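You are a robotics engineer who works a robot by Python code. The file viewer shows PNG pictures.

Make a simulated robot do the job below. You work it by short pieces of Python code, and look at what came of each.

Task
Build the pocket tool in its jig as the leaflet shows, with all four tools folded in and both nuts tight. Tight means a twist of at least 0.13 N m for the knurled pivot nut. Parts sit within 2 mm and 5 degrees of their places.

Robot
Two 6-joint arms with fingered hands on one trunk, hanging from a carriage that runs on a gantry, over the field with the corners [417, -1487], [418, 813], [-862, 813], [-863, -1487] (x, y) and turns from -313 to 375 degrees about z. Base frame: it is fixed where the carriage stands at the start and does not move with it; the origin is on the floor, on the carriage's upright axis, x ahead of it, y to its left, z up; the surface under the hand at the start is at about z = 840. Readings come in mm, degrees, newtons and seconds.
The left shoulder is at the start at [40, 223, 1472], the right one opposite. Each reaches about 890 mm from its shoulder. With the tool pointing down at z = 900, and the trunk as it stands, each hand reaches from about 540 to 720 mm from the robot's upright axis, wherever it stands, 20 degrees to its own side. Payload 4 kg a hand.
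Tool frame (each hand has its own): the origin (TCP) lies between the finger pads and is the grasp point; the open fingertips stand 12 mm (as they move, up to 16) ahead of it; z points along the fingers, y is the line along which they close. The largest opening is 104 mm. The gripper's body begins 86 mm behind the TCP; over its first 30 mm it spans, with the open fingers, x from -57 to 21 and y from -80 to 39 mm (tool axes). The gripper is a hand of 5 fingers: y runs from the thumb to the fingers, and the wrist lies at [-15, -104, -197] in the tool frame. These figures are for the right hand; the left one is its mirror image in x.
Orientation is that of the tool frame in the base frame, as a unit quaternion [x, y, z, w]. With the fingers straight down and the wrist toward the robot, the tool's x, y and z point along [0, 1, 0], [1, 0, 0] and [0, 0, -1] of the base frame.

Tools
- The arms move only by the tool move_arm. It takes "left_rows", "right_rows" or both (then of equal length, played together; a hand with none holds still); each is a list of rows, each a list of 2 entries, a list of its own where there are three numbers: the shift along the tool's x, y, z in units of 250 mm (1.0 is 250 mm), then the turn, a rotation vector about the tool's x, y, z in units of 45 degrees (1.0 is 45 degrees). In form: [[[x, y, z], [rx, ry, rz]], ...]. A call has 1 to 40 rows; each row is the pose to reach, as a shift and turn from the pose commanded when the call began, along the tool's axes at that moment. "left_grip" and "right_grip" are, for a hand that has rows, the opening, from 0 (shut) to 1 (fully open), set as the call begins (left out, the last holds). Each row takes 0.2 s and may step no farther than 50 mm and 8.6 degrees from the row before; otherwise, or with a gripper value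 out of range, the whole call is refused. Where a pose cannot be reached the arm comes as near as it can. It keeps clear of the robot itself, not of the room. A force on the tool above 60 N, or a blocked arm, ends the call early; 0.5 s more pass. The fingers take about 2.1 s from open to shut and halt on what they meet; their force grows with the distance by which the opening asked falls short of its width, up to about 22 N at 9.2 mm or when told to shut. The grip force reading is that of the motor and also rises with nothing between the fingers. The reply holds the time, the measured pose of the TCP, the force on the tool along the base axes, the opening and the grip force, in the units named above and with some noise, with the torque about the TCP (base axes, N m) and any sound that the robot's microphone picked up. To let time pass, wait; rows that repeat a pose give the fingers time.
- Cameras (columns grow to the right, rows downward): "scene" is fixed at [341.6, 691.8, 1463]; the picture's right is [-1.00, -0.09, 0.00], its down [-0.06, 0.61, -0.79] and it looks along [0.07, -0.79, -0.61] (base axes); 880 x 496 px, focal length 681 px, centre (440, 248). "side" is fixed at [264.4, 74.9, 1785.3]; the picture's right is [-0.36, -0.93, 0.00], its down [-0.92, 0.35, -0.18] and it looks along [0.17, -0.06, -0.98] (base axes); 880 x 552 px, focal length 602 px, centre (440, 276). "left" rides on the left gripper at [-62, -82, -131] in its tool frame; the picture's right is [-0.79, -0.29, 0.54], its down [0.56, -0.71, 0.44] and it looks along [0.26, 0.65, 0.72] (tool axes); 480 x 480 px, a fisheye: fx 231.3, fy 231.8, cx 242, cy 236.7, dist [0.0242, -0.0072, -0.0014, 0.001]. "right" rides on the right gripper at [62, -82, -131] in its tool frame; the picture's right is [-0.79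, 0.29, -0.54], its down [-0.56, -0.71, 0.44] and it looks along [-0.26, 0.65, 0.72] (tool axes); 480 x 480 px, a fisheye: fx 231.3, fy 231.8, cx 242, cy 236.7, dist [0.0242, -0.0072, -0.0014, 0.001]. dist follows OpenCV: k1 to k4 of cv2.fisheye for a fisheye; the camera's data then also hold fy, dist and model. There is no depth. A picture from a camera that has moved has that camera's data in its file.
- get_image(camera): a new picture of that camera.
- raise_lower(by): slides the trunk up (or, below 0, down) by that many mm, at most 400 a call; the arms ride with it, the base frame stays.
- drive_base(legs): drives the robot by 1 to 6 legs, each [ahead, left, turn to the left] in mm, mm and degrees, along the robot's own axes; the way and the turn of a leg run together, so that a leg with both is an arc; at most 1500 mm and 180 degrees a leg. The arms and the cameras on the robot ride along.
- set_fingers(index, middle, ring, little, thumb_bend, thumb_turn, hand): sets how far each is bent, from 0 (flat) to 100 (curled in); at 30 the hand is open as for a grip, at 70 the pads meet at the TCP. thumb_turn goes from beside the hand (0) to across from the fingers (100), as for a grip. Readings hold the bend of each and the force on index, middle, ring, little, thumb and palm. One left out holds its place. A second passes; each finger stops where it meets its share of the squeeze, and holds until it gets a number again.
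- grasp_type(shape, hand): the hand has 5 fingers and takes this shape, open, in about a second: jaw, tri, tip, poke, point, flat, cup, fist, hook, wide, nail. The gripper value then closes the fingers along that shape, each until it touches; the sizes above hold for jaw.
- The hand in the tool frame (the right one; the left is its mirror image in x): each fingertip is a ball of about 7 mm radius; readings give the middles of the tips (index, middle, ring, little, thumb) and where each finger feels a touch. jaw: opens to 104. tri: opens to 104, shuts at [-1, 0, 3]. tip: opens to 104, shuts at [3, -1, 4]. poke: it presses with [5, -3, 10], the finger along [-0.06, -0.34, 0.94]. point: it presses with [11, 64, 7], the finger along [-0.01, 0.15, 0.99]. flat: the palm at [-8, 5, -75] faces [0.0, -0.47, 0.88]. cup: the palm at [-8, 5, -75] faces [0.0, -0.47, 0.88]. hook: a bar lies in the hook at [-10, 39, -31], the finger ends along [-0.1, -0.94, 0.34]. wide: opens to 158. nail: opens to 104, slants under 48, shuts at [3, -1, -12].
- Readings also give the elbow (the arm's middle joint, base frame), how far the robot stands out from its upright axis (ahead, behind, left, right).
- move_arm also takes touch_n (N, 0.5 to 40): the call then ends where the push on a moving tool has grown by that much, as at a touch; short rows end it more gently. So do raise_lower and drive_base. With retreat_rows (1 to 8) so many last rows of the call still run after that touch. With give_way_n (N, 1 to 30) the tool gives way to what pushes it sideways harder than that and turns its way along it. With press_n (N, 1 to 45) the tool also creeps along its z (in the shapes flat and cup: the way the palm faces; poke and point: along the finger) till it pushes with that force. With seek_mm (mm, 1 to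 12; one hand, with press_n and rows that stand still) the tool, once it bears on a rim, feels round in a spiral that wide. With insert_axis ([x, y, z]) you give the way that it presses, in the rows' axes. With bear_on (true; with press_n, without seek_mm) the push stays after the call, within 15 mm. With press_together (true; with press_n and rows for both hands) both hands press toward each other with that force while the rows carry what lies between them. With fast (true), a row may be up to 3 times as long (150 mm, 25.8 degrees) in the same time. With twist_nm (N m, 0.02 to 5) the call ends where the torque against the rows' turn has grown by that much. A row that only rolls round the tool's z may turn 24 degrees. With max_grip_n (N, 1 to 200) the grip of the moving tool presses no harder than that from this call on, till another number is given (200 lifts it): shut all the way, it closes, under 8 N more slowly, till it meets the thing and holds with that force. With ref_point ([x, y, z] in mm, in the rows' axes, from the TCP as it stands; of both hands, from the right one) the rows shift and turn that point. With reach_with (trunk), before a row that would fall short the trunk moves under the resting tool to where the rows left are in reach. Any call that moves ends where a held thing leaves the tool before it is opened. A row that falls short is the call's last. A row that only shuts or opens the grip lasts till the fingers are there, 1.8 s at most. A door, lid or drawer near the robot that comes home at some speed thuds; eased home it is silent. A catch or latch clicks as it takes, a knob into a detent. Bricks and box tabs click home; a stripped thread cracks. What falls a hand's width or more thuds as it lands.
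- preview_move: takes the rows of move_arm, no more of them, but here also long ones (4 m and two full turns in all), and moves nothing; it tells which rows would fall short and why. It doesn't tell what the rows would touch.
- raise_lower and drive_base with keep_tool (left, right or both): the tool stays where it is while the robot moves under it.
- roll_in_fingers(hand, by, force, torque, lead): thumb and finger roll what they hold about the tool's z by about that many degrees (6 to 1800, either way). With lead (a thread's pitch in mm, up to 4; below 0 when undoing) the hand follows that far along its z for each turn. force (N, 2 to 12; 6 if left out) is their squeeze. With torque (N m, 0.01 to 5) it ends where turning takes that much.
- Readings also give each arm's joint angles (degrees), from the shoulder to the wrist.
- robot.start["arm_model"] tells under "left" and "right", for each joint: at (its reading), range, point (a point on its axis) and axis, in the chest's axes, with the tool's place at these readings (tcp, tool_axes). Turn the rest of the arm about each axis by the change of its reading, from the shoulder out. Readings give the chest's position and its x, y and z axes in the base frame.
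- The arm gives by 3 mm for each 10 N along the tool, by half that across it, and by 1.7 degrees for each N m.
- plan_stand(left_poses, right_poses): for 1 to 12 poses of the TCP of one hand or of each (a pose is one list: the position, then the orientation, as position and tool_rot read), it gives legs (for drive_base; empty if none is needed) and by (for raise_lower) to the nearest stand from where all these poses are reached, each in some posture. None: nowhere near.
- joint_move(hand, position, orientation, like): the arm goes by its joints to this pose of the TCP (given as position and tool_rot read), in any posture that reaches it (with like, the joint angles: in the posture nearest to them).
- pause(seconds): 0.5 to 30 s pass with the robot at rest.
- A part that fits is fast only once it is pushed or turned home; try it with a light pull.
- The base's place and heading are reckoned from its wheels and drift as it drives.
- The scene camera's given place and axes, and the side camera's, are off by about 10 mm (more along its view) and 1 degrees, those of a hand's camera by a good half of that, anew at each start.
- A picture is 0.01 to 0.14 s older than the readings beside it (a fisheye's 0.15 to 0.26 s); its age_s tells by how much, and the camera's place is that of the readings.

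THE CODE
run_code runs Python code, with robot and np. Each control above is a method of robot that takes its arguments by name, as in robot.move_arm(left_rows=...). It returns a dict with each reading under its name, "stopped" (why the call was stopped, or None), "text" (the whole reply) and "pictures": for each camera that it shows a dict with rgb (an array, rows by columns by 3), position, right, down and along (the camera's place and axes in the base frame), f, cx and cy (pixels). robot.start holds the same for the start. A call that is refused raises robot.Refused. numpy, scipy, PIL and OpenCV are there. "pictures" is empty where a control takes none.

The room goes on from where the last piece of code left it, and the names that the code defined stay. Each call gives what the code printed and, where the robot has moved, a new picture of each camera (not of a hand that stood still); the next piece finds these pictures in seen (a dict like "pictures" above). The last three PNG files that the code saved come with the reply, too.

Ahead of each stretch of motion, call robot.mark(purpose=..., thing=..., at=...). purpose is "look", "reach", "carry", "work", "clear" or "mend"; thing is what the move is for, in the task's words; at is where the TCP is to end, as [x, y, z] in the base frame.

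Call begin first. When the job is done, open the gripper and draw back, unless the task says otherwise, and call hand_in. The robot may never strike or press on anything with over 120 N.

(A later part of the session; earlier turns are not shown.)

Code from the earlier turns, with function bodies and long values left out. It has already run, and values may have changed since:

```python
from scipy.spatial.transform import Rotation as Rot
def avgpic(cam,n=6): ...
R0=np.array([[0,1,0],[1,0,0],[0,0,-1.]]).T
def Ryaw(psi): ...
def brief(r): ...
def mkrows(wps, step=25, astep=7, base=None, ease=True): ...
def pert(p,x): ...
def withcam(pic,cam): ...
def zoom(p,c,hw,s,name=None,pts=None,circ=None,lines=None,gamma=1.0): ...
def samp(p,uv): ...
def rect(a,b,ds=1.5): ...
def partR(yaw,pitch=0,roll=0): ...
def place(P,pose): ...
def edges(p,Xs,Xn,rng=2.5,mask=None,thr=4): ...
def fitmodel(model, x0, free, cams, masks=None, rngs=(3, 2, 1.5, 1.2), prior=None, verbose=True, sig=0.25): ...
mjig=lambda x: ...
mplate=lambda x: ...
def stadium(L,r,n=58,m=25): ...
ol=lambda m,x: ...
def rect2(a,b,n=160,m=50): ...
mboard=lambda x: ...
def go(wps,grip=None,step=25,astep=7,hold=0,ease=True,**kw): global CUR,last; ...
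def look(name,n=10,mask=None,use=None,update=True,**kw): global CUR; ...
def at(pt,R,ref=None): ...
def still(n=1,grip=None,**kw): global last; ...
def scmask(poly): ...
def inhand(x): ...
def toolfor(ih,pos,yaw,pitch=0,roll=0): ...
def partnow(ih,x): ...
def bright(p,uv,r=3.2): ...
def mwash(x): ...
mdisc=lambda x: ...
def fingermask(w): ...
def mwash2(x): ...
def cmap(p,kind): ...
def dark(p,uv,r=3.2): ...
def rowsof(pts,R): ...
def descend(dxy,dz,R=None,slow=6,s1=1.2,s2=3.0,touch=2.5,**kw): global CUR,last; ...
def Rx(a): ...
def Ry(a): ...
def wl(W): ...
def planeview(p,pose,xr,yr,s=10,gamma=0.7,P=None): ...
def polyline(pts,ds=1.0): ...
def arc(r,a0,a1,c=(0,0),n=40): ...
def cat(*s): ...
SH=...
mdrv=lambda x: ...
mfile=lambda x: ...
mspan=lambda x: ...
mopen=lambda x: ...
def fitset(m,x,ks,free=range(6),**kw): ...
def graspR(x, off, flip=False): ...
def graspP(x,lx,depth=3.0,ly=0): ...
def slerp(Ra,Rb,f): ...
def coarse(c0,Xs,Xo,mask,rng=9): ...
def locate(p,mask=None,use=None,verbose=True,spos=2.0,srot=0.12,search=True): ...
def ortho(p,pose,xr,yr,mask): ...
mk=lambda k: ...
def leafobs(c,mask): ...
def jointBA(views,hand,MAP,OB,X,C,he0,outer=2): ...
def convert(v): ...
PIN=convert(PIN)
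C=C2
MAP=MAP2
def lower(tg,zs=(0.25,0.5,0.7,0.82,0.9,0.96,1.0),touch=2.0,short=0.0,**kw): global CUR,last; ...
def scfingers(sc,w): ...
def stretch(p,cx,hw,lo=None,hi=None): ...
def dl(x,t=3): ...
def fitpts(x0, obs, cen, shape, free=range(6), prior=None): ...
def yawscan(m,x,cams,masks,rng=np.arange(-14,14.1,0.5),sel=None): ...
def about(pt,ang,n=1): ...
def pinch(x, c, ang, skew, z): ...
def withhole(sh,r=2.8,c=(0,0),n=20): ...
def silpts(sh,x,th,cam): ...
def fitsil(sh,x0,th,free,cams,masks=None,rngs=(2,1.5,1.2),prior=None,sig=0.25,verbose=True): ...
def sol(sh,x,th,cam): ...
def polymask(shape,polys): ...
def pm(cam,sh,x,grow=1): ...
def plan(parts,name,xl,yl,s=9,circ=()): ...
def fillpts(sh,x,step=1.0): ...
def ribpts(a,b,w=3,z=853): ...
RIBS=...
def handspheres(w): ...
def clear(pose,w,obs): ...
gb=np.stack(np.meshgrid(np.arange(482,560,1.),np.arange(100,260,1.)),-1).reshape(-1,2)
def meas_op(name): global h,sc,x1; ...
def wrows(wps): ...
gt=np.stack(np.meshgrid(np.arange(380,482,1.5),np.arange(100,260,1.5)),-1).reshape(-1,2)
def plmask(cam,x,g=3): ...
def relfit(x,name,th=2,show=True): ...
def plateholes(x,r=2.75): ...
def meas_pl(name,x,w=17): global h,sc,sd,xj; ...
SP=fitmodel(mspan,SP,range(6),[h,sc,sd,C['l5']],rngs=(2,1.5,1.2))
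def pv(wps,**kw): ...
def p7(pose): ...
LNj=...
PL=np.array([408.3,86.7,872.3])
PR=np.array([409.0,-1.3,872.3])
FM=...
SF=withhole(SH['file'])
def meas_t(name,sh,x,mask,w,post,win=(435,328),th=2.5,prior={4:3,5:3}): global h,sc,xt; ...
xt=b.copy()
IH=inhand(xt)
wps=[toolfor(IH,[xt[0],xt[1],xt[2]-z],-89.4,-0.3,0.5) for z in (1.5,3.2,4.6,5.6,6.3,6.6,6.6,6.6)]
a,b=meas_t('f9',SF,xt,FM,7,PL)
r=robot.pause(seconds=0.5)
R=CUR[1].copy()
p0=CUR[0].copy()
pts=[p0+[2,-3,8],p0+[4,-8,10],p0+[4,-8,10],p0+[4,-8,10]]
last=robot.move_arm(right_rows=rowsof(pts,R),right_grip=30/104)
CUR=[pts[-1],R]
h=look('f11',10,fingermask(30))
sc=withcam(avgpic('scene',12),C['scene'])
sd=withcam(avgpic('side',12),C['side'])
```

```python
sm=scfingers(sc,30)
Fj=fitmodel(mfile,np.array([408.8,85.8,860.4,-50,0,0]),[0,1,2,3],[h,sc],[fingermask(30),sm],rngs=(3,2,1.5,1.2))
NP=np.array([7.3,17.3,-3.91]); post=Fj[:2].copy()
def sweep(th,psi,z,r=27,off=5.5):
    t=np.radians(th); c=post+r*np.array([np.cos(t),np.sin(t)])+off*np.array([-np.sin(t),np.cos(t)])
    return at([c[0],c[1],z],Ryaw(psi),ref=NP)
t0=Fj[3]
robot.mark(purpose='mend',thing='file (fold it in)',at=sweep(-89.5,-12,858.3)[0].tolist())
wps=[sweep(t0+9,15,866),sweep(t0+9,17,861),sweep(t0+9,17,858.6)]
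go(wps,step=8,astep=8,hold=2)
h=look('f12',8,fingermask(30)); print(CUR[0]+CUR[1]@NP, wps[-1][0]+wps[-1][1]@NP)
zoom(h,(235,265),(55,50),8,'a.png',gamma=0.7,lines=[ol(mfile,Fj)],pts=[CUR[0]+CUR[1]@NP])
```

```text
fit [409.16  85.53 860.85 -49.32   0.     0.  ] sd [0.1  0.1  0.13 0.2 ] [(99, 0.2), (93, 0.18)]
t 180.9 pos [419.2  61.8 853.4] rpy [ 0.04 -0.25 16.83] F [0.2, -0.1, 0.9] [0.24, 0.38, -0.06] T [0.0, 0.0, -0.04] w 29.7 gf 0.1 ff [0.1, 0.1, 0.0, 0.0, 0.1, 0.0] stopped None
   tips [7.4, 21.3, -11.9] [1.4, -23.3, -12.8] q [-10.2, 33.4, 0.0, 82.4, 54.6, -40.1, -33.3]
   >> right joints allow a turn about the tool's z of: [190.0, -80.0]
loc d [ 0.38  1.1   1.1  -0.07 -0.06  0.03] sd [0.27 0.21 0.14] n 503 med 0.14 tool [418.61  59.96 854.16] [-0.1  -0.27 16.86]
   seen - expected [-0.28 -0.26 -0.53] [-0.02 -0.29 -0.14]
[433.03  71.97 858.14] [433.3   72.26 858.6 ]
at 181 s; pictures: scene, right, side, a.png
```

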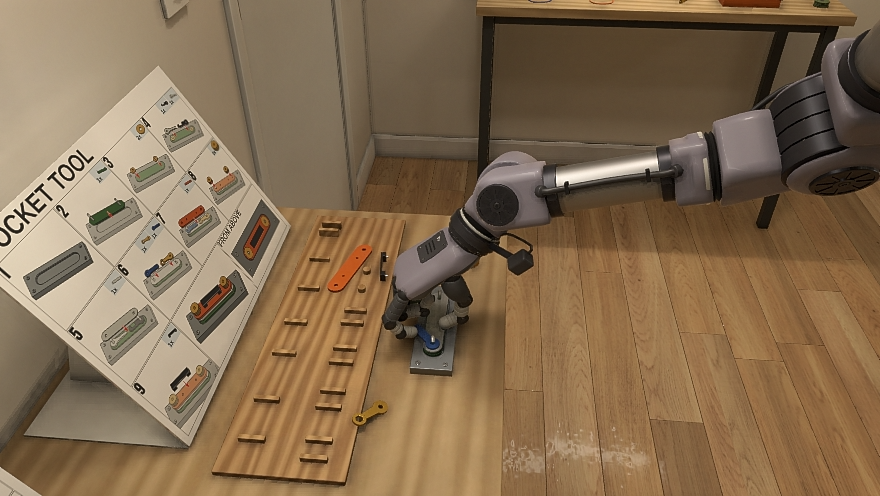

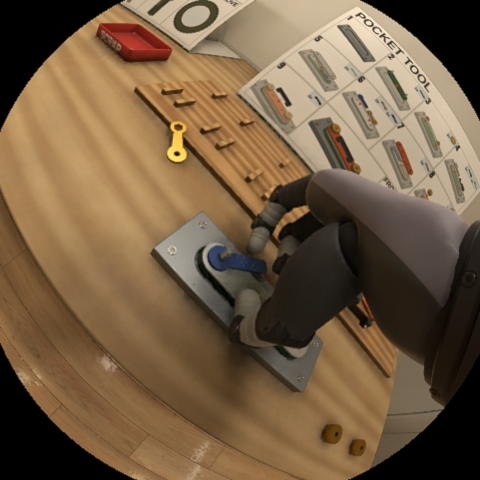

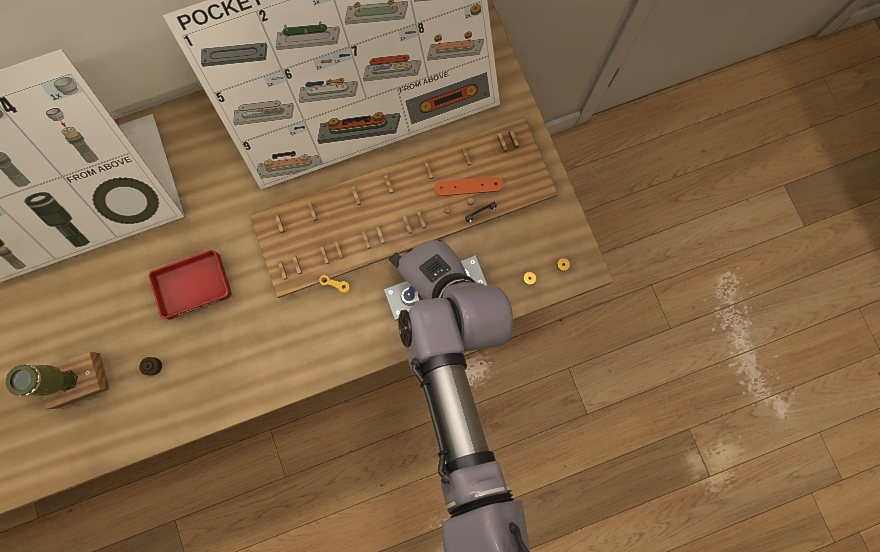

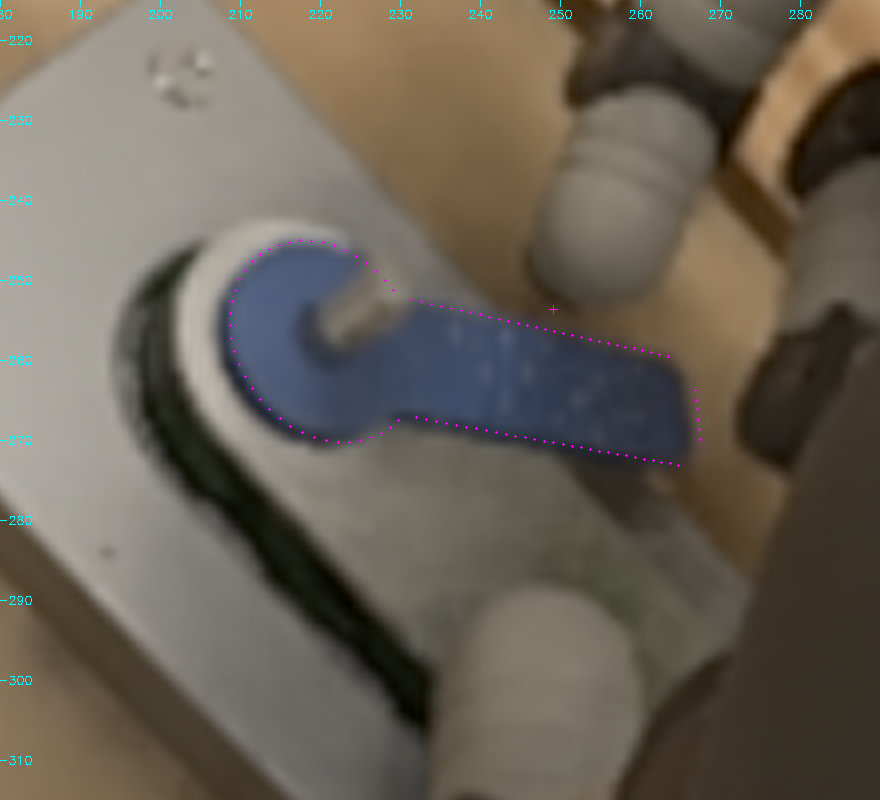

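```python
wps=[sweep(th,17+(th-t0-9)*(29/49),858.9) for th in np.linspace(t0+2,-84,6)]
go(wps,step=4,astep=5,hold=2)
h=look('f13',10,fingermask(30)); sc=withcam(avgpic('scene',12),C['scene']); print(CUR[0]+CUR[1]@NP, wps[-1][0]+wps[-1][1]@NP)
sm=scfingers(sc,30); Fj[3]=-84
Fj=fitmodel(mfile,Fj,[0,1,2,3],[h,sc],[fingermask(30),sm],rngs=(4,3,2,1.5,1.2))
zoom(h,(235,260),(55,50),8,'a.png',gamma=0.7,lines=[ol(mfile,Fj)],pts=[CUR[0]+CUR[1]@NP])
zoom(sc,(438,328),(34,32),14,'b.png',gamma=0.7,lines=[ol(mfile,Fj)])
```

```text
t 182.8 pos [400.5  55.8 855.9] rpy [ 0.22  0.26 -8.76] F [-0.7, 0.4, 0.4] [0.18, -0.29, -0.14] T [-0.01, 0.03, -0.02] w 29.7 gf 0.0 ff [0.1, 0.0, 0.0, 0.0, 0.0, 0.0] stopped None
   tips [7.4, 21.3, -11.9] [1.4, -23.3, -12.8] q [-16.1, 28.2, 0.0, 86.8, 22.0, -34.7, 11.0]
   >> right joints allow a turn about the tool's z of: [180.0, -120.0]
loc d [ 1.48  0.48 -0.37 -0.11  0.08  0.26] sd [0.27 0.28 0.31] n 433 med 0.17 tool [398.7   53.99 856.85] [-0.01  0.45 -8.51]
   seen - expected [-0.53 -0.72  1.86] [0.05 0.44 0.35]
[416.92  58.64 860.62] [417.45  59.26 858.9 ]
fit [408.52  85.26 860.6  -67.58   0.     0.  ] sd [0.1  0.11 0.14 0.31] [(83, 0.31), (74, 0.17)]
at 183 s; pictures: scene, right, side, a.png, b.png
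```

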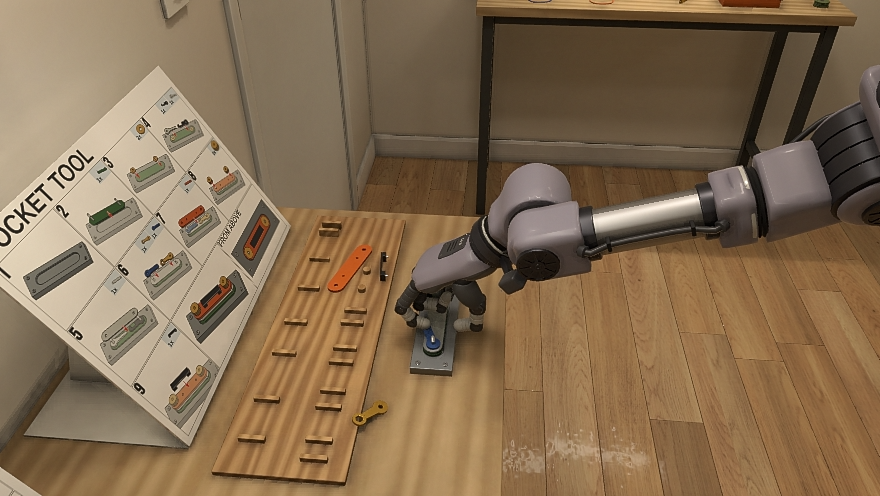

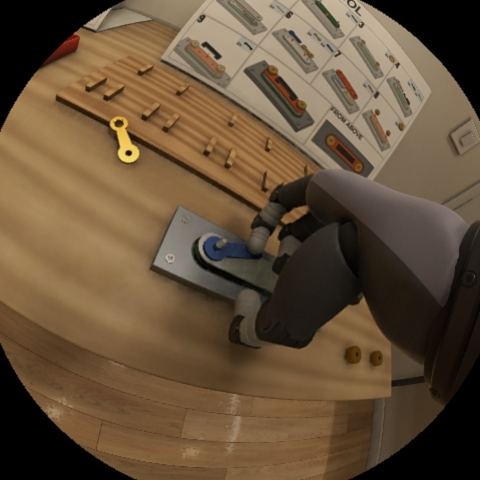

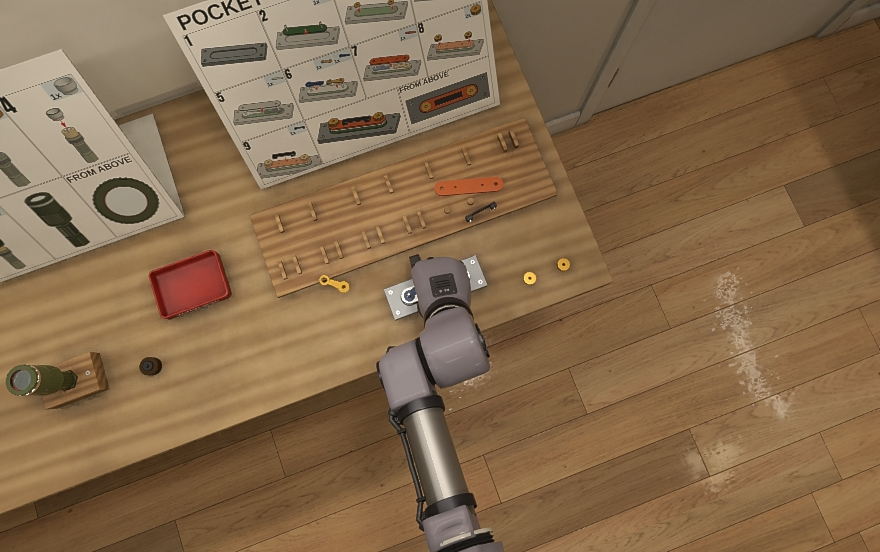

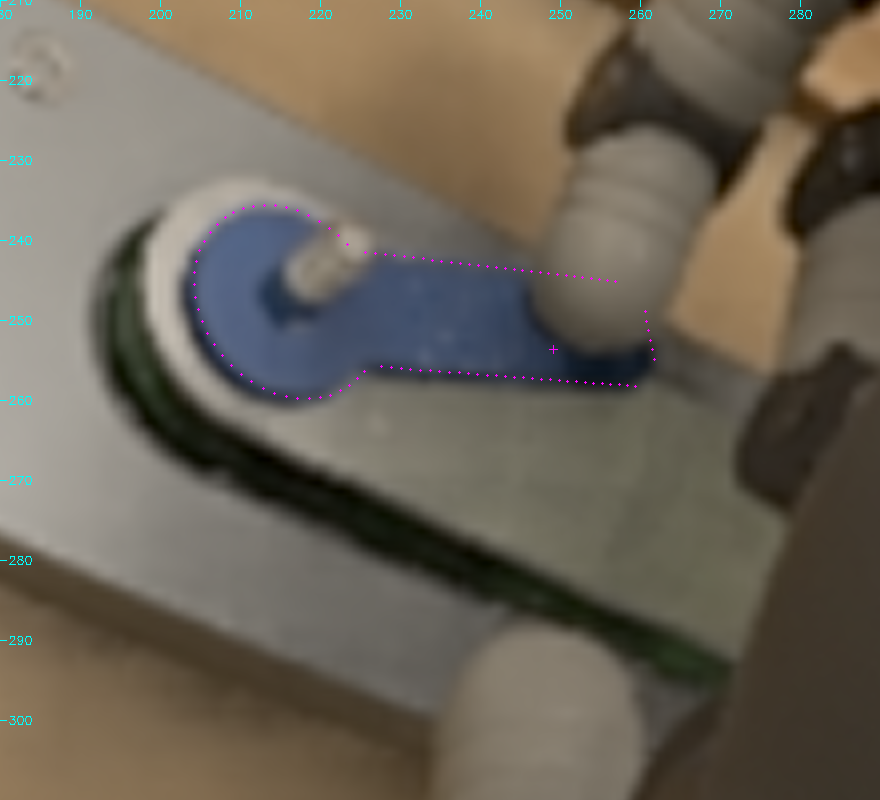

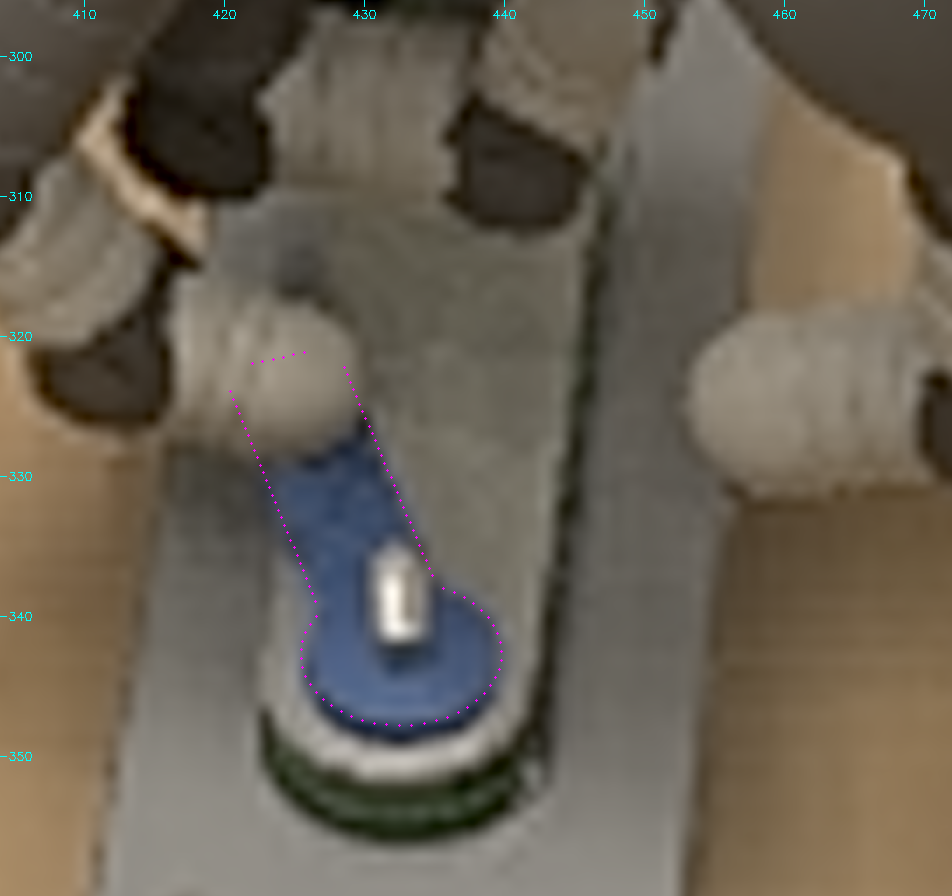

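```python
R=CUR[1].copy(); n0=CUR[0]+CUR[1]@NP
def npose(p): return at(p,R,ref=NP)
pts=[npose(p)[0] for p in ([420,59,862.3],[427,59.3,862.3],[431,59.5,861],[431,59.5,858.8],[429,59.5,858.2],[426.5,59.5,858.2],[426.5,59.5,858.2],[426.5,59.5,858.2])]
last=robot.move_arm(right_rows=rowsof(pts,R)); brief(last); CUR=[pts[-1],R]
def meas_f(name,guess):
    global h,sc,Fj
    h=look(name,10,fingermask(30)); sc=withcam(avgpic('scene',12),C['scene']); print('nail',CUR[0]+CUR[1]@NP)
    sm=scfingers(sc,30); Fj[3]=guess
    Fj=fitmodel(mfile,Fj,[0,1,2,3],[h,sc],[fingermask(30),sm],rngs=(4,3,2,1.5,1.2))
    zoom(h,(235,260),(55,50),8,'a.png',gamma=0.7,lines=[ol(mfile,Fj)],pts=[CUR[0]+CUR[1]@NP])
    zoom(sc,(438,328),(34,32),14,'b.png',gamma=0.7,lines=[ol(mfile,Fj)])
meas_f('f14',-68)
```

```text
t 184.5 pos [408.5  55.5 853.6] rpy [-0.02  0.32 -8.76] F [-0.3, 0.0, 0.2] [-0.08, 0.38, 0.35] T [0.01, 0.0, 0.0] w 29.7 gf 0.0 ff [0.0, 0.0, 0.0, 0.1, 0.1, 0.0] stopped None
   tips [7.4, 21.3, -11.9] [1.4, -23.3, -12.8] q [-14.2, 27.5, 0.0, 85.2, 22.3, -35.1, 9.5]
   >> right joints allow a turn about the tool's z of: [170.0, -110.0]
loc d [-0.64  0.75  0.32  0.01 -0.05 -0.04] sd [0.25 0.28 0.27] n 433 med 0.16 tool [409.19  54.39 853.63] [ 0.1   0.27 -8.63]
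   seen - expected [ 0.91 -0.46 -0.8 ] [ 0.08 -0.2  -0.12]
nail [427.41  59.   857.47]
fit [408.32  85.5  860.98 -67.04   0.     0.  ] sd [0.1  0.11 0.14 0.23] [(89, 0.29), (90, 0.15)]
at 185 s; pictures: scene, right, side, a.png, b.png
```

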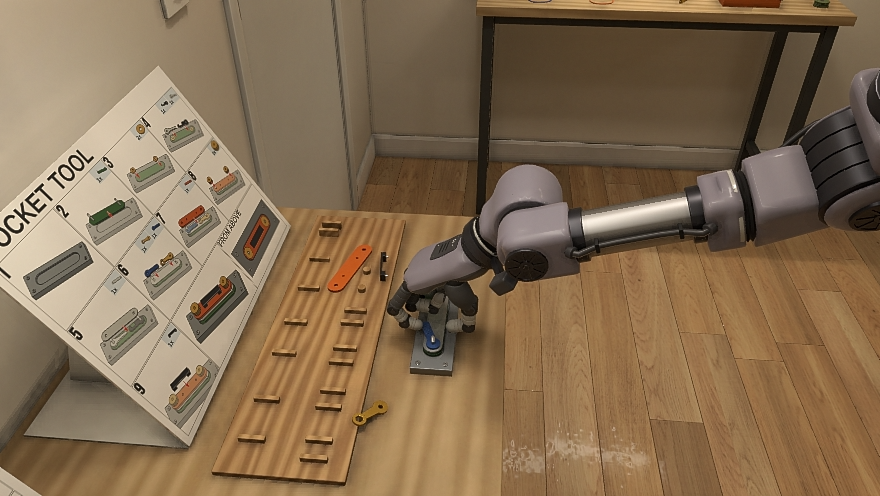

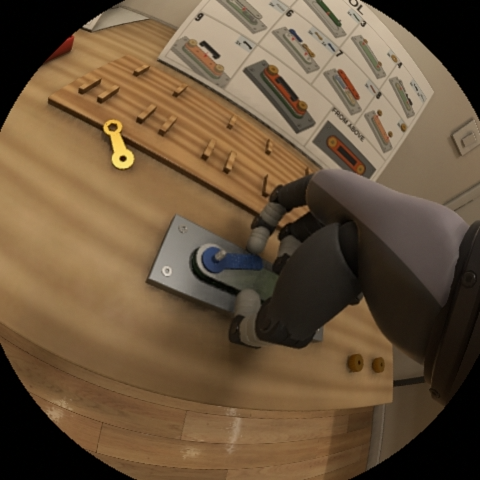

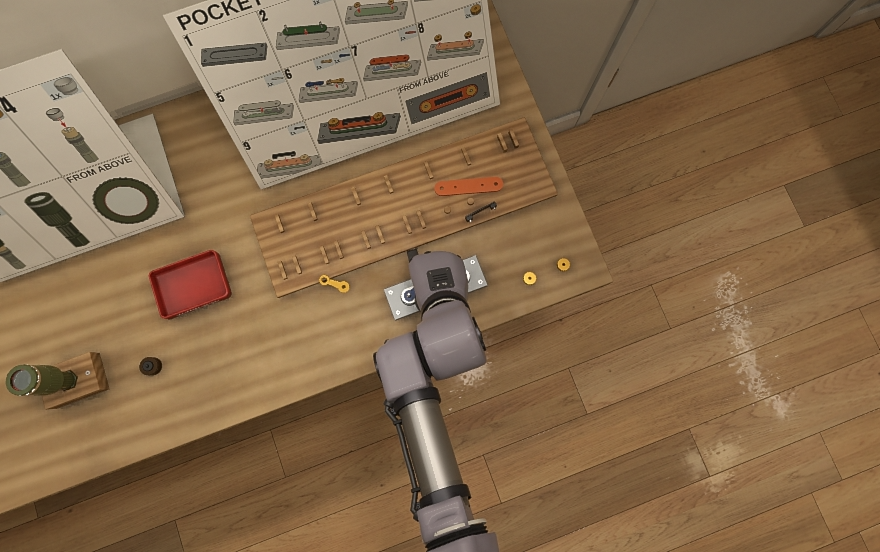

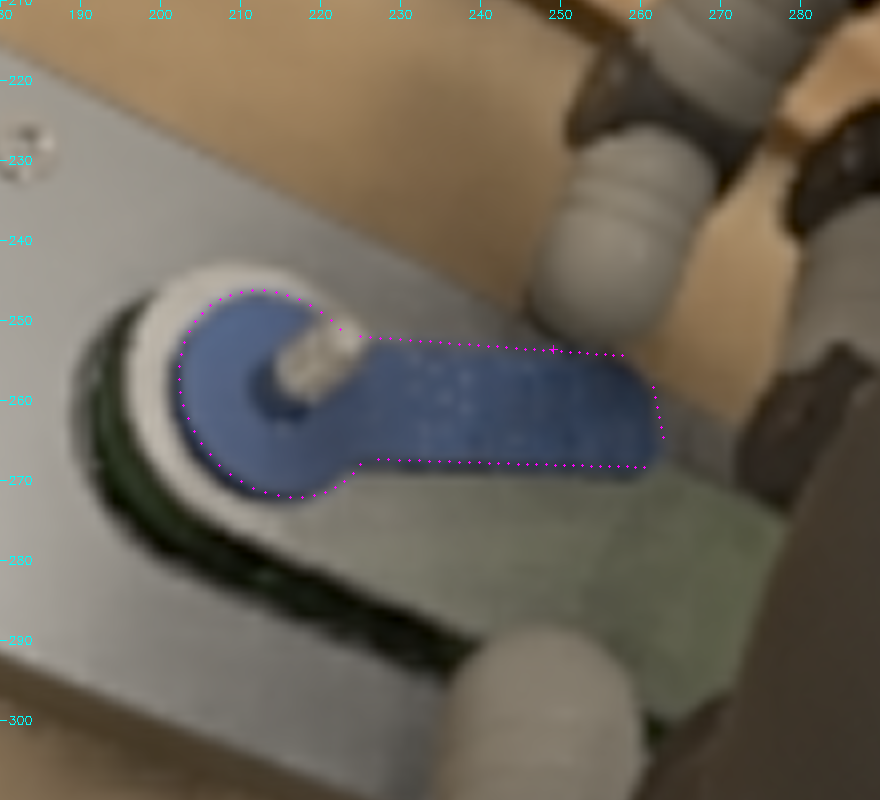

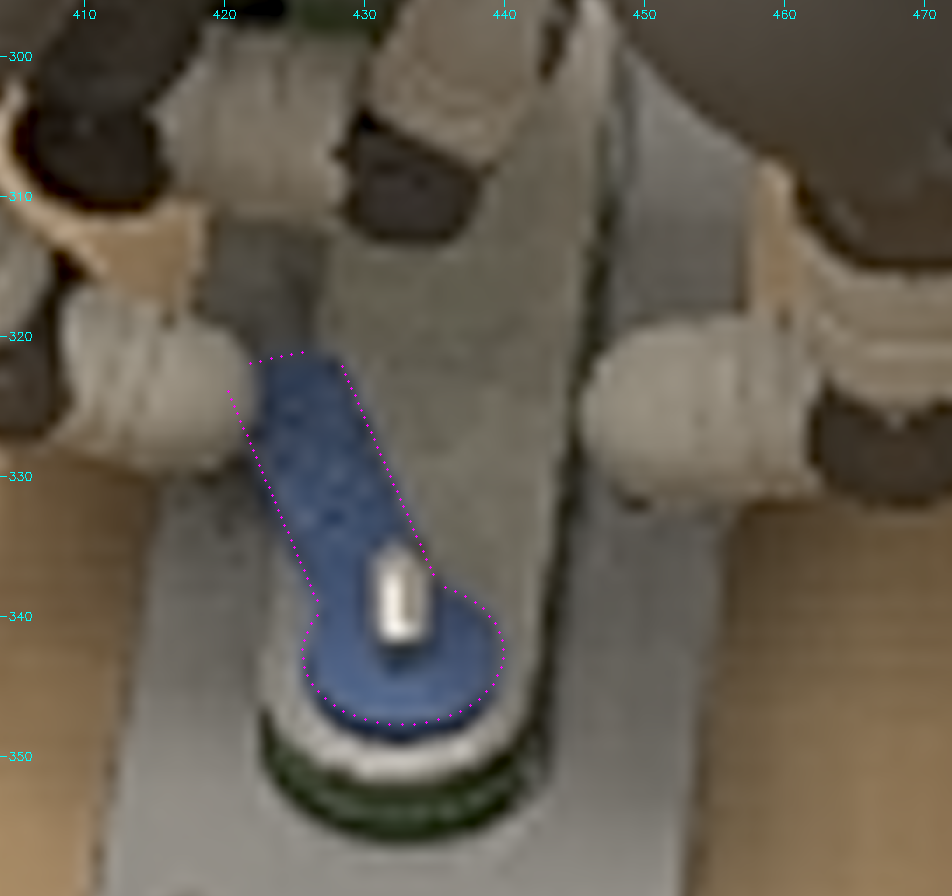

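```python
R=CUR[1].copy()
pts=[npose(p)[0] for p in ([425.5,59.2,858.0],[423,59.5,858.2],[420.5,59.8,858.2],[418.5,60,858.2],[417,60,858.2],[417,60,858.2],[417,60,858.2])]
last=robot.move_arm(right_rows=rowsof(pts,R),touch_n=2.5); brief(last); CUR=[pts[-1],R]
meas_f('f15',-83)
```

```text
t 186.1 pos [397.9  56.5 855.5] rpy [-0.02  0.32 -8.76] F [0.8, -0.1, -0.1] [0.17, 0.14, 0.36] T [-0.02, -0.02, -0.02] w 29.6 gf 0.0 ff [0.1, 0.0, 0.1, 0.0, 0.0, 0.0] stopped None
   tips [7.4, 21.3, -11.9] [1.4, -23.3, -12.8] q [-16.4, 28.1, 0.0, 87.0, 21.7, -34.6, 11.0]
   >> right joints allow a turn about the tool's z of: [180.0, -120.0]
loc d [ 0.62 -0.76 -1.39 -0.06  0.02  0.04] sd [0.27 0.29 0.31] n 434 med 0.18 tool [397.76  55.33 855.47] [ 0.09  0.35 -8.66]
   seen - expected [-1.02 -0.06  1.11] [ 0.01  0.09 -0.03]
nail [415.99  59.93 859.28]
fit [408.15  85.49 860.82 -85.29   0.     0.  ] sd [0.1  0.11 0.14 0.21] [(95, 0.27), (85, 0.13)]
at 187 s; pictures: scene, right, side, a.png, b.png
```

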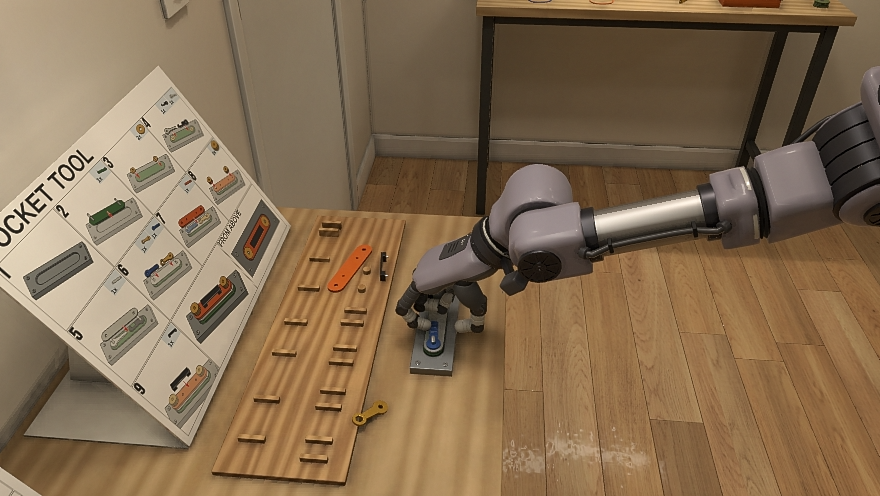

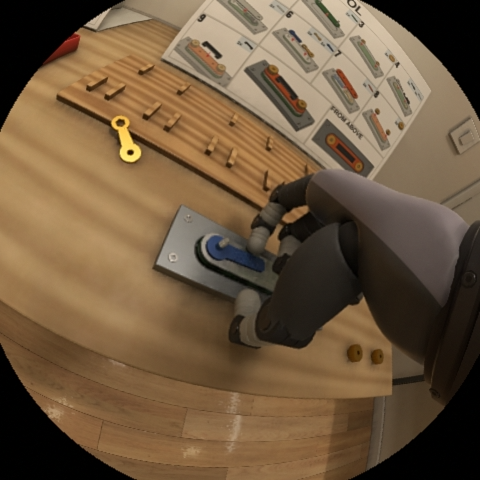

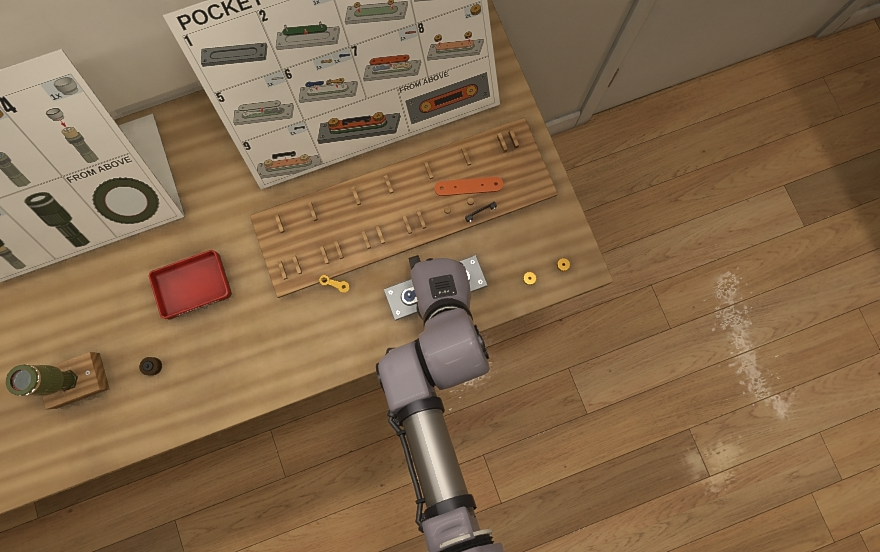

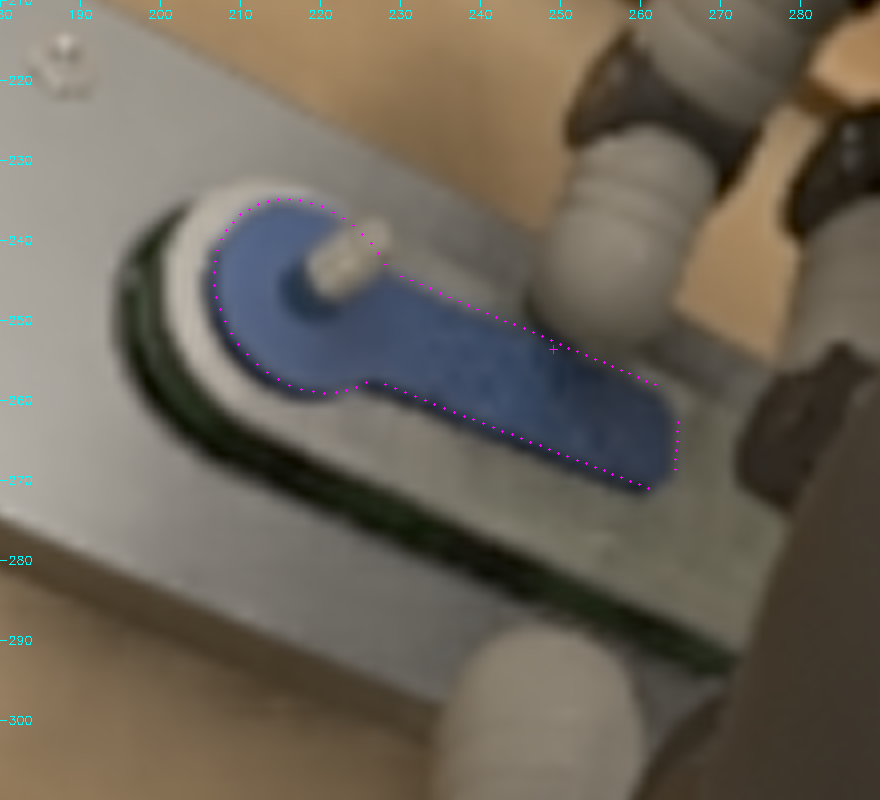

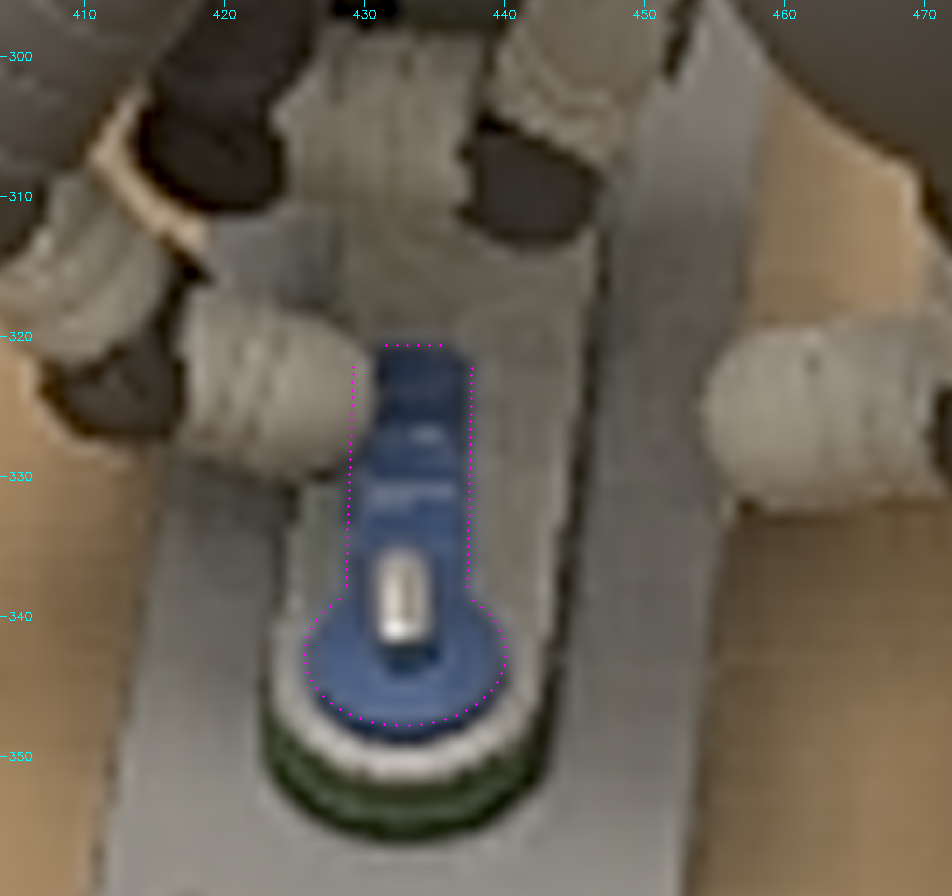

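```python
R=CUR[1].copy(); p0=CUR[0].copy()
pts=[p0+[-1.0,0,-0.4],p0+[-1.8,0,-0.5],p0+[-1.8,0,-0.5],p0+[-1.8,0,-0.5]]
last=robot.move_arm(right_rows=rowsof(pts,R),touch_n=2.5); brief(last); CUR=[pts[-1],R]
meas_f('f16',-89)
sd=withcam(avgpic('side',12),C['side'])
LNj=fitmodel(mplate,LNj,[0,1,3],[h,sc],[fingermask(30)|pm(h,SH['file'],Fj,1),scfingers(sc,30)],rngs=(2,1.5,1.2))
SP=fitmodel(mspan,SP,range(6),[h,sc,sd,C['f1']],rngs=(2,1.5,1.2))
```

```text
t 187.5 pos [395.4  55.9 854.8] rpy [-0.02  0.32 -8.76] F [0.3, 0.1, 0.0] [0.1, 0.12, -0.18] T [-0.03, 0.0, -0.02] w 29.6 gf 0.0 ff [0.1, 0.0, 0.0, 0.1, 0.0, 0.1] stopped None
   tips [7.4, 21.3, -11.9] [1.4, -23.3, -12.8] q [-16.5, 28.1, 0.0, 86.9, 21.7, -34.4, 11.0]
   >> right joints allow a turn about the tool's z of: [180.0, -130.0]
loc d [ 1.04  0.31  0.05 -0.04  0.    0.11] sd [0.27 0.28 0.32] n 430 med 0.15 tool [396.06  55.34 854.33] [ 0.07  0.42 -8.68]
   seen - expected [ 0.1   0.01 -0.63] [-0.01  0.07 -0.02]
nail [414.3   59.94 858.13]
fit [408.05  85.5  860.76 -89.07   0.     0.  ] sd [0.11 0.11 0.15 0.21] [(91, 0.2), (85, 0.16)]
fit [407.95  41.27 857.31 -90.11   0.01  -0.23  87.9   12.17] sd [0.08 0.09 0.16] [(56, 0.13), (76, 0.11)]
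fit [460.82 178.23 844.82  50.98  10.55 -11.36] sd [0.04 0.04 0.07 0.12 0.16 0.46] [(108, 0.07), (108, 0.19), (108, 0.1), (108, 0.18)]
at 188 s; pictures: scene, side, a.png, b.png
```

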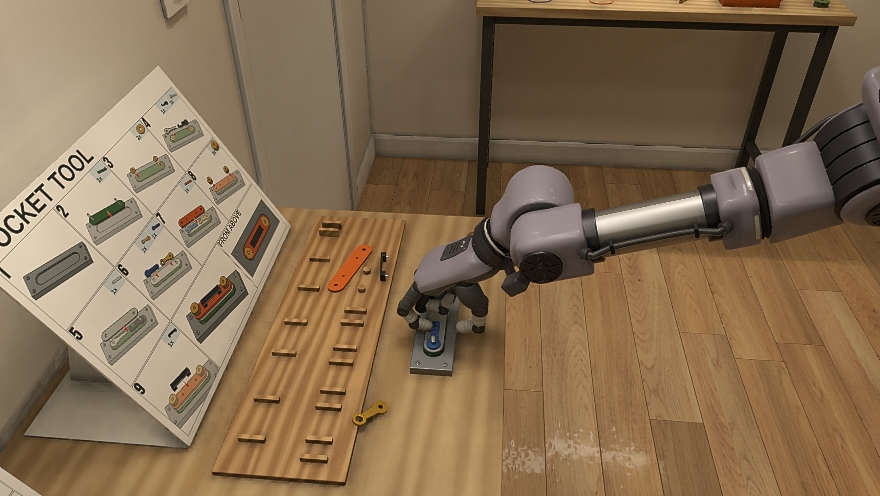

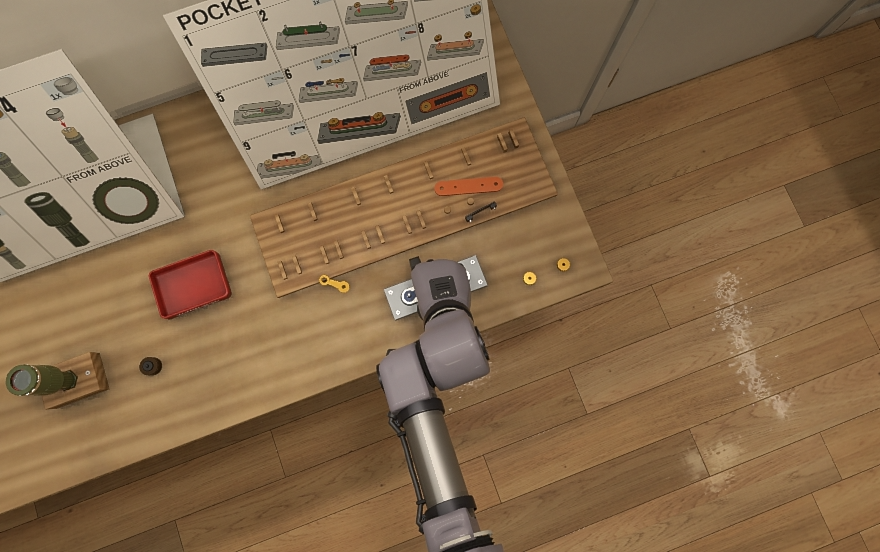

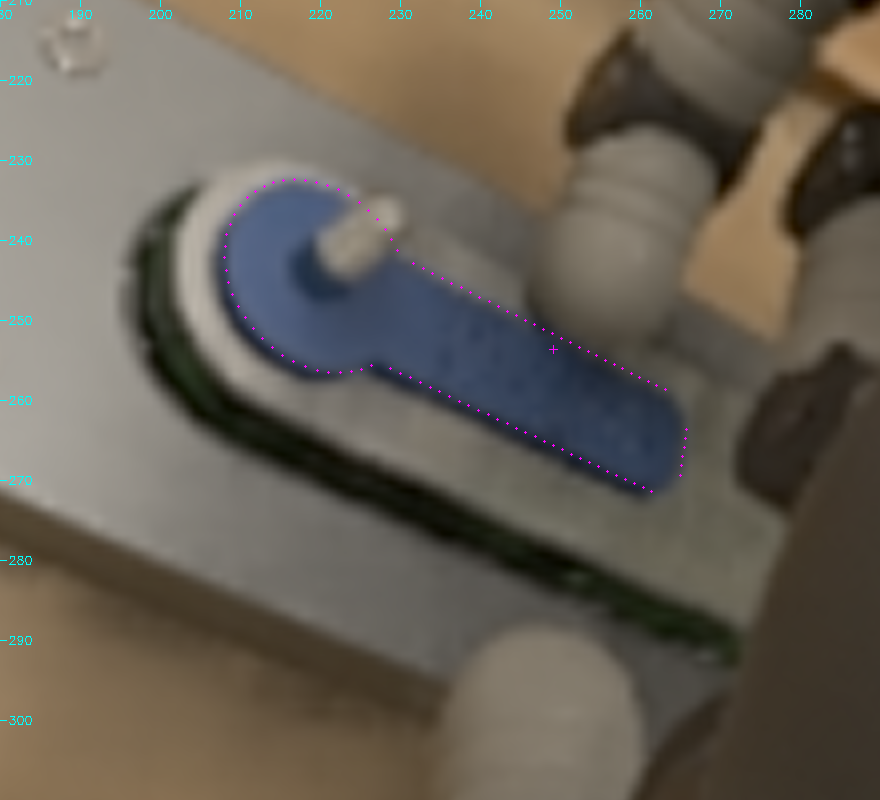

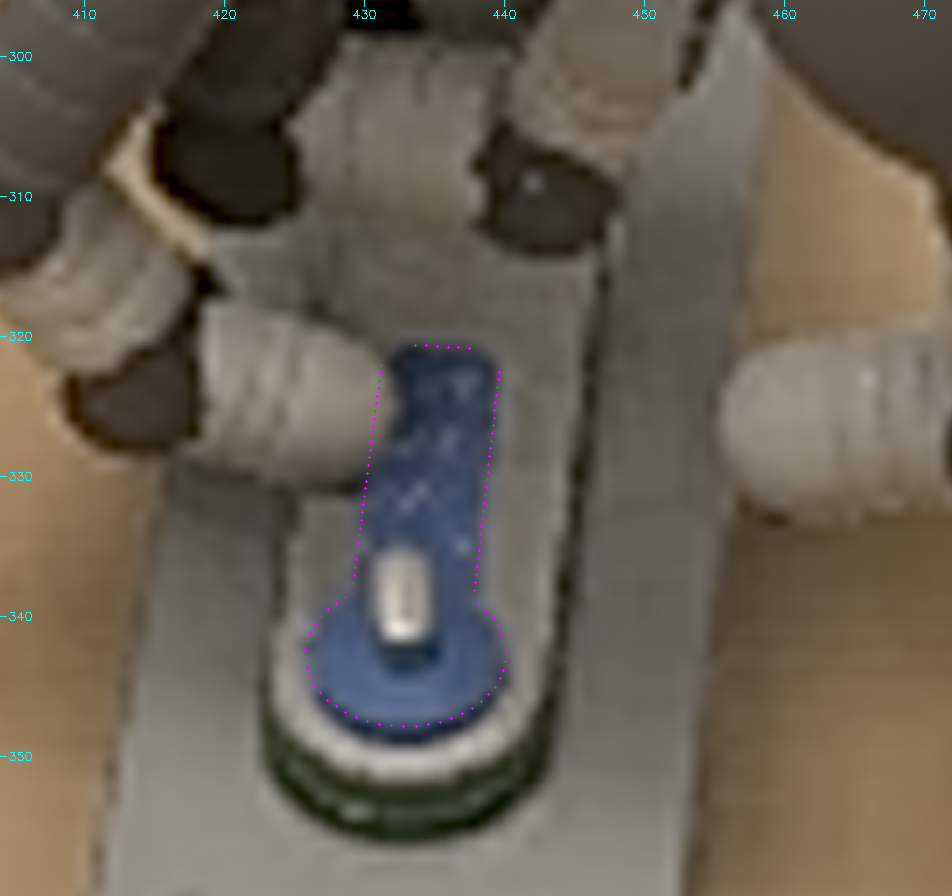

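```python
MAP['spanner']=(mspan,SP)
OBS={'span':fillpts(SH['spanner'],SP),'ribs':RIBS,'board':np.c_[gb,np.full(len(gb),847.)],'table':np.c_[gt,np.full(len(gt),839.4)]}
for lx in (14,16,17.5):
  for tilt in (0,3,6):
    gp,gR=pinch(SP,(lx,0),-90,12.5,-2.6); gR=gR@Rx(tilt); gp=gp+gR@[0,-0.8,0]
    print(lx,tilt,np.round(Rot.from_matrix(gR@R0.T).as_euler('xyz',degrees=True),1),clear(at(gp,gR),11,OBS))
```

```text
14 0 [ 12.9  -8.6 -53.5] {('index', 'span'): 2.6, ('index', 'board'): 1.7, ('thumb', 'span'): 3.5, ('thumb', 'table'): -1.1, ('thumbprox', 'table'): -1.1, ('inail', 'board'): 1.0, ('tnail', 'table'): 1.9}
14 3 [ 12.8  -5.7 -52.9] {('index', 'span'): 2.5, ('index', 'board'): 1.0, ('thumb', 'span'): 3.5, ('thumb', 'table'): 0.7, ('thumbprox', 'table'): 0.7, ('inail', 'board'): 0.5, ('tnail', 'table'): 2.5}
14 6 [ 12.8  -2.7 -52.2] {('index', 'span'): 2.6, ('index', 'board'): 0.3, ('thumb', 'span'): 3.6, ('thumb', 'table'): 2.5, ('thumbprox', 'table'): 2.5, ('inail', 'board'): -0.0, ('tnail', 'table'): 3.2}
16 0 [ 12.9  -8.6 -53.5] {('index', 'span'): 2.7, ('index', 'board'): 1.6, ('thumb', 'span'): 3.7, ('thumb', 'table'): -0.7, ('thumbprox', 'table'): -0.7, ('inail', 'board'): 1.4, ('tnail', 'table'): 2.2}
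16 3 [ 12.8  -5.7 -52.9] {('index', 'span'): 2.7, ('index', 'board'): 0.9, ('thumb', 'span'): 3.7, ('thumb', 'table'): 1.0, ('thumbprox', 'table'): 1.0, ('inail', 'board'): 0.9, ('tnail', 'table'): 2.9}
16 6 [ 12.8  -2.7 -52.2] {('index', 'span'): 2.7, ('index', 'board'): 0.2, ('thumb', 'span'): 3.7, ('thumb', 'table'): 2.8, ('thumbprox', 'table'): 2.8, ('inail', 'board'): 0.3, ('tnail', 'table'): 3.5}
17.5 0 [ 12.9  -8.6 -53.5] {('index', 'span'): 2.8, ('index', 'board'): 1.6, ('thumb', 'span'): 3.8, ('thumb', 'table'): -0.5, ('thumbprox', 'table'): -0.5, ('inail', 'board'): 0.9, ('tnail', 'table'): 2.5}
17.5 3 [ 12.8  -5.7 -52.9] {('index', 'span'): 2.8, ('index', 'board'): 1.0, ('thumb', 'span'): 3.8, ('thumb', 'table'): 1.3, ('thumbprox', 'table'): 1.3, ('inail', 'board'): 0.3, ('tnail', 'table'): 3.2}
17.5 6 [ 12.8  -2.7 -52.2] {('index', 'span'): 2.8, ('index', 'board'): 0.3, ('thumb', 'span'): 3.8, ('thumb', 'table'): 3.1, ('thumbprox', 'table'): 3.1, ('inail', 'board'): -0.3, ('tnail', 'table'): 3.8}
at 188 s; pictures: none, as the robot has not moved
```

```python
gp,gR=pinch(SP,(16,0),-90,12.5,-2.6); gR=gR@Rx(3); gp=gp+gR@[0,-0.8,0]; n=-gR[:,2]
R=CUR[1].copy(); p0=CUR[0].copy()
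wps=[at([440,130,886],slerp(R,gR,0.6)),at(gp+n*28,gR),at(gp+n*18,gR),at(gp+n*9,gR)]
up=[(p0+[1.5,0,1],R),(p0+[4,0,10],R),(p0+[8,3,24],R)]
t=robot.preview_move(right_rows=mkrows(up+wps+[at(gp,gR)],base=CUR))['text']; print(t)
if t.startswith('every'):
    robot.mark(purpose='clear',thing='file',at=up[-1][0].tolist())
    last=robot.move_arm(right_rows=wrows(up)); brief(last); CUR=list(up[-1])
    robot.mark(purpose='reach',thing='spanner',at=at(gp,gR)[0].tolist())
    go(wps,grip=12/104,step=26,hold=2)
    h=look('s1',12,fingermask(12),search=5); print(gR.T@(CUR[0]+CUR[1]@PIN-gp))
    sc=withcam(avgpic('scene',12),C['scene']); sd=withcam(avgpic('side',12),C['side'])
    zoom(h,(240,270),(55,55),8,'a.png',gamma=0.7,lines=[ol(mspan,SP)],pts=[CUR[0]+CUR[1]@PIN,gp])
    zoom(sc,(372,410),(45,40),10,'b.png',gamma=0.7,pts=[CUR[0]+CUR[1]@PIN],lines=[ol(mspan,SP)])
    zoom(sd,(435,285),(50,35),9,'c.png',gamma=0.8,lines=[ol(mplate,LNj),ol(mfile,Fj)])
```

```text
every row is in reach
right fingertips at the last pose, as now bent (base frame): [[486.0, 175.0, 856.0], [448.0, 182.0, 884.0], [432.0, 175.0, 888.0], [417.0, 167.0, 890.0], [454.0, 206.0, 851.0]]
t 188.6 pos [404.6  60.4 877.6] rpy [-0.02  0.32 -8.76] F [-0.1, -0.5, 0.5]  T [-0.02, 0.03, -0.02] w 29.6 gf 0.1 ff [0.1, 0.1, 0.0, 0.0, 0.0, 0.1] stopped None
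   tips [7.4, 21.3, -11.9] [1.4, -23.3, -12.8] q [-17.4, 29.6, 0.0, 91.6, 20.8, -38.0, 14.1]
   >> right joints allow a turn about the tool's z of: [170.0, -160.0]
t 191.1 pos [467.6 189.3 849.7] rpy [ 13.17  -5.94 -52.57] F [0.2, -1.0, 0.2] [0.26, -0.02, -0.35] T [0.02, -0.04, 0.03] w 11.2 gf 0.1 ff [0.0, 0.0, 0.1, 0.0, 0.0, 0.0] stopped None
   tips [6.6, 11.8, -11.2] [-0.7, -13.7, -13.5] q [-7.5, 0.7, 0.0, 76.1, -42.1, -38.6, 82.9]
   >> right joints allow a turn about the tool's z of: [120.0, -210.0]
loc d [-0.62 -0.05 -1.24 -0.08 -0.06 -0.02] sd [0.31 0.25 0.32] n 321 med 0.24 tool [467.24 188.85 849.29] [ 12.98  -6.04 -52.84]
   seen - expected [0.29 3.01 0.16] [-0.2  -0.36  0.05]
[ 2.07 -2.23 -8.92]
at 191 s; pictures: scene, right, side, a.png, b.png, c.png
```

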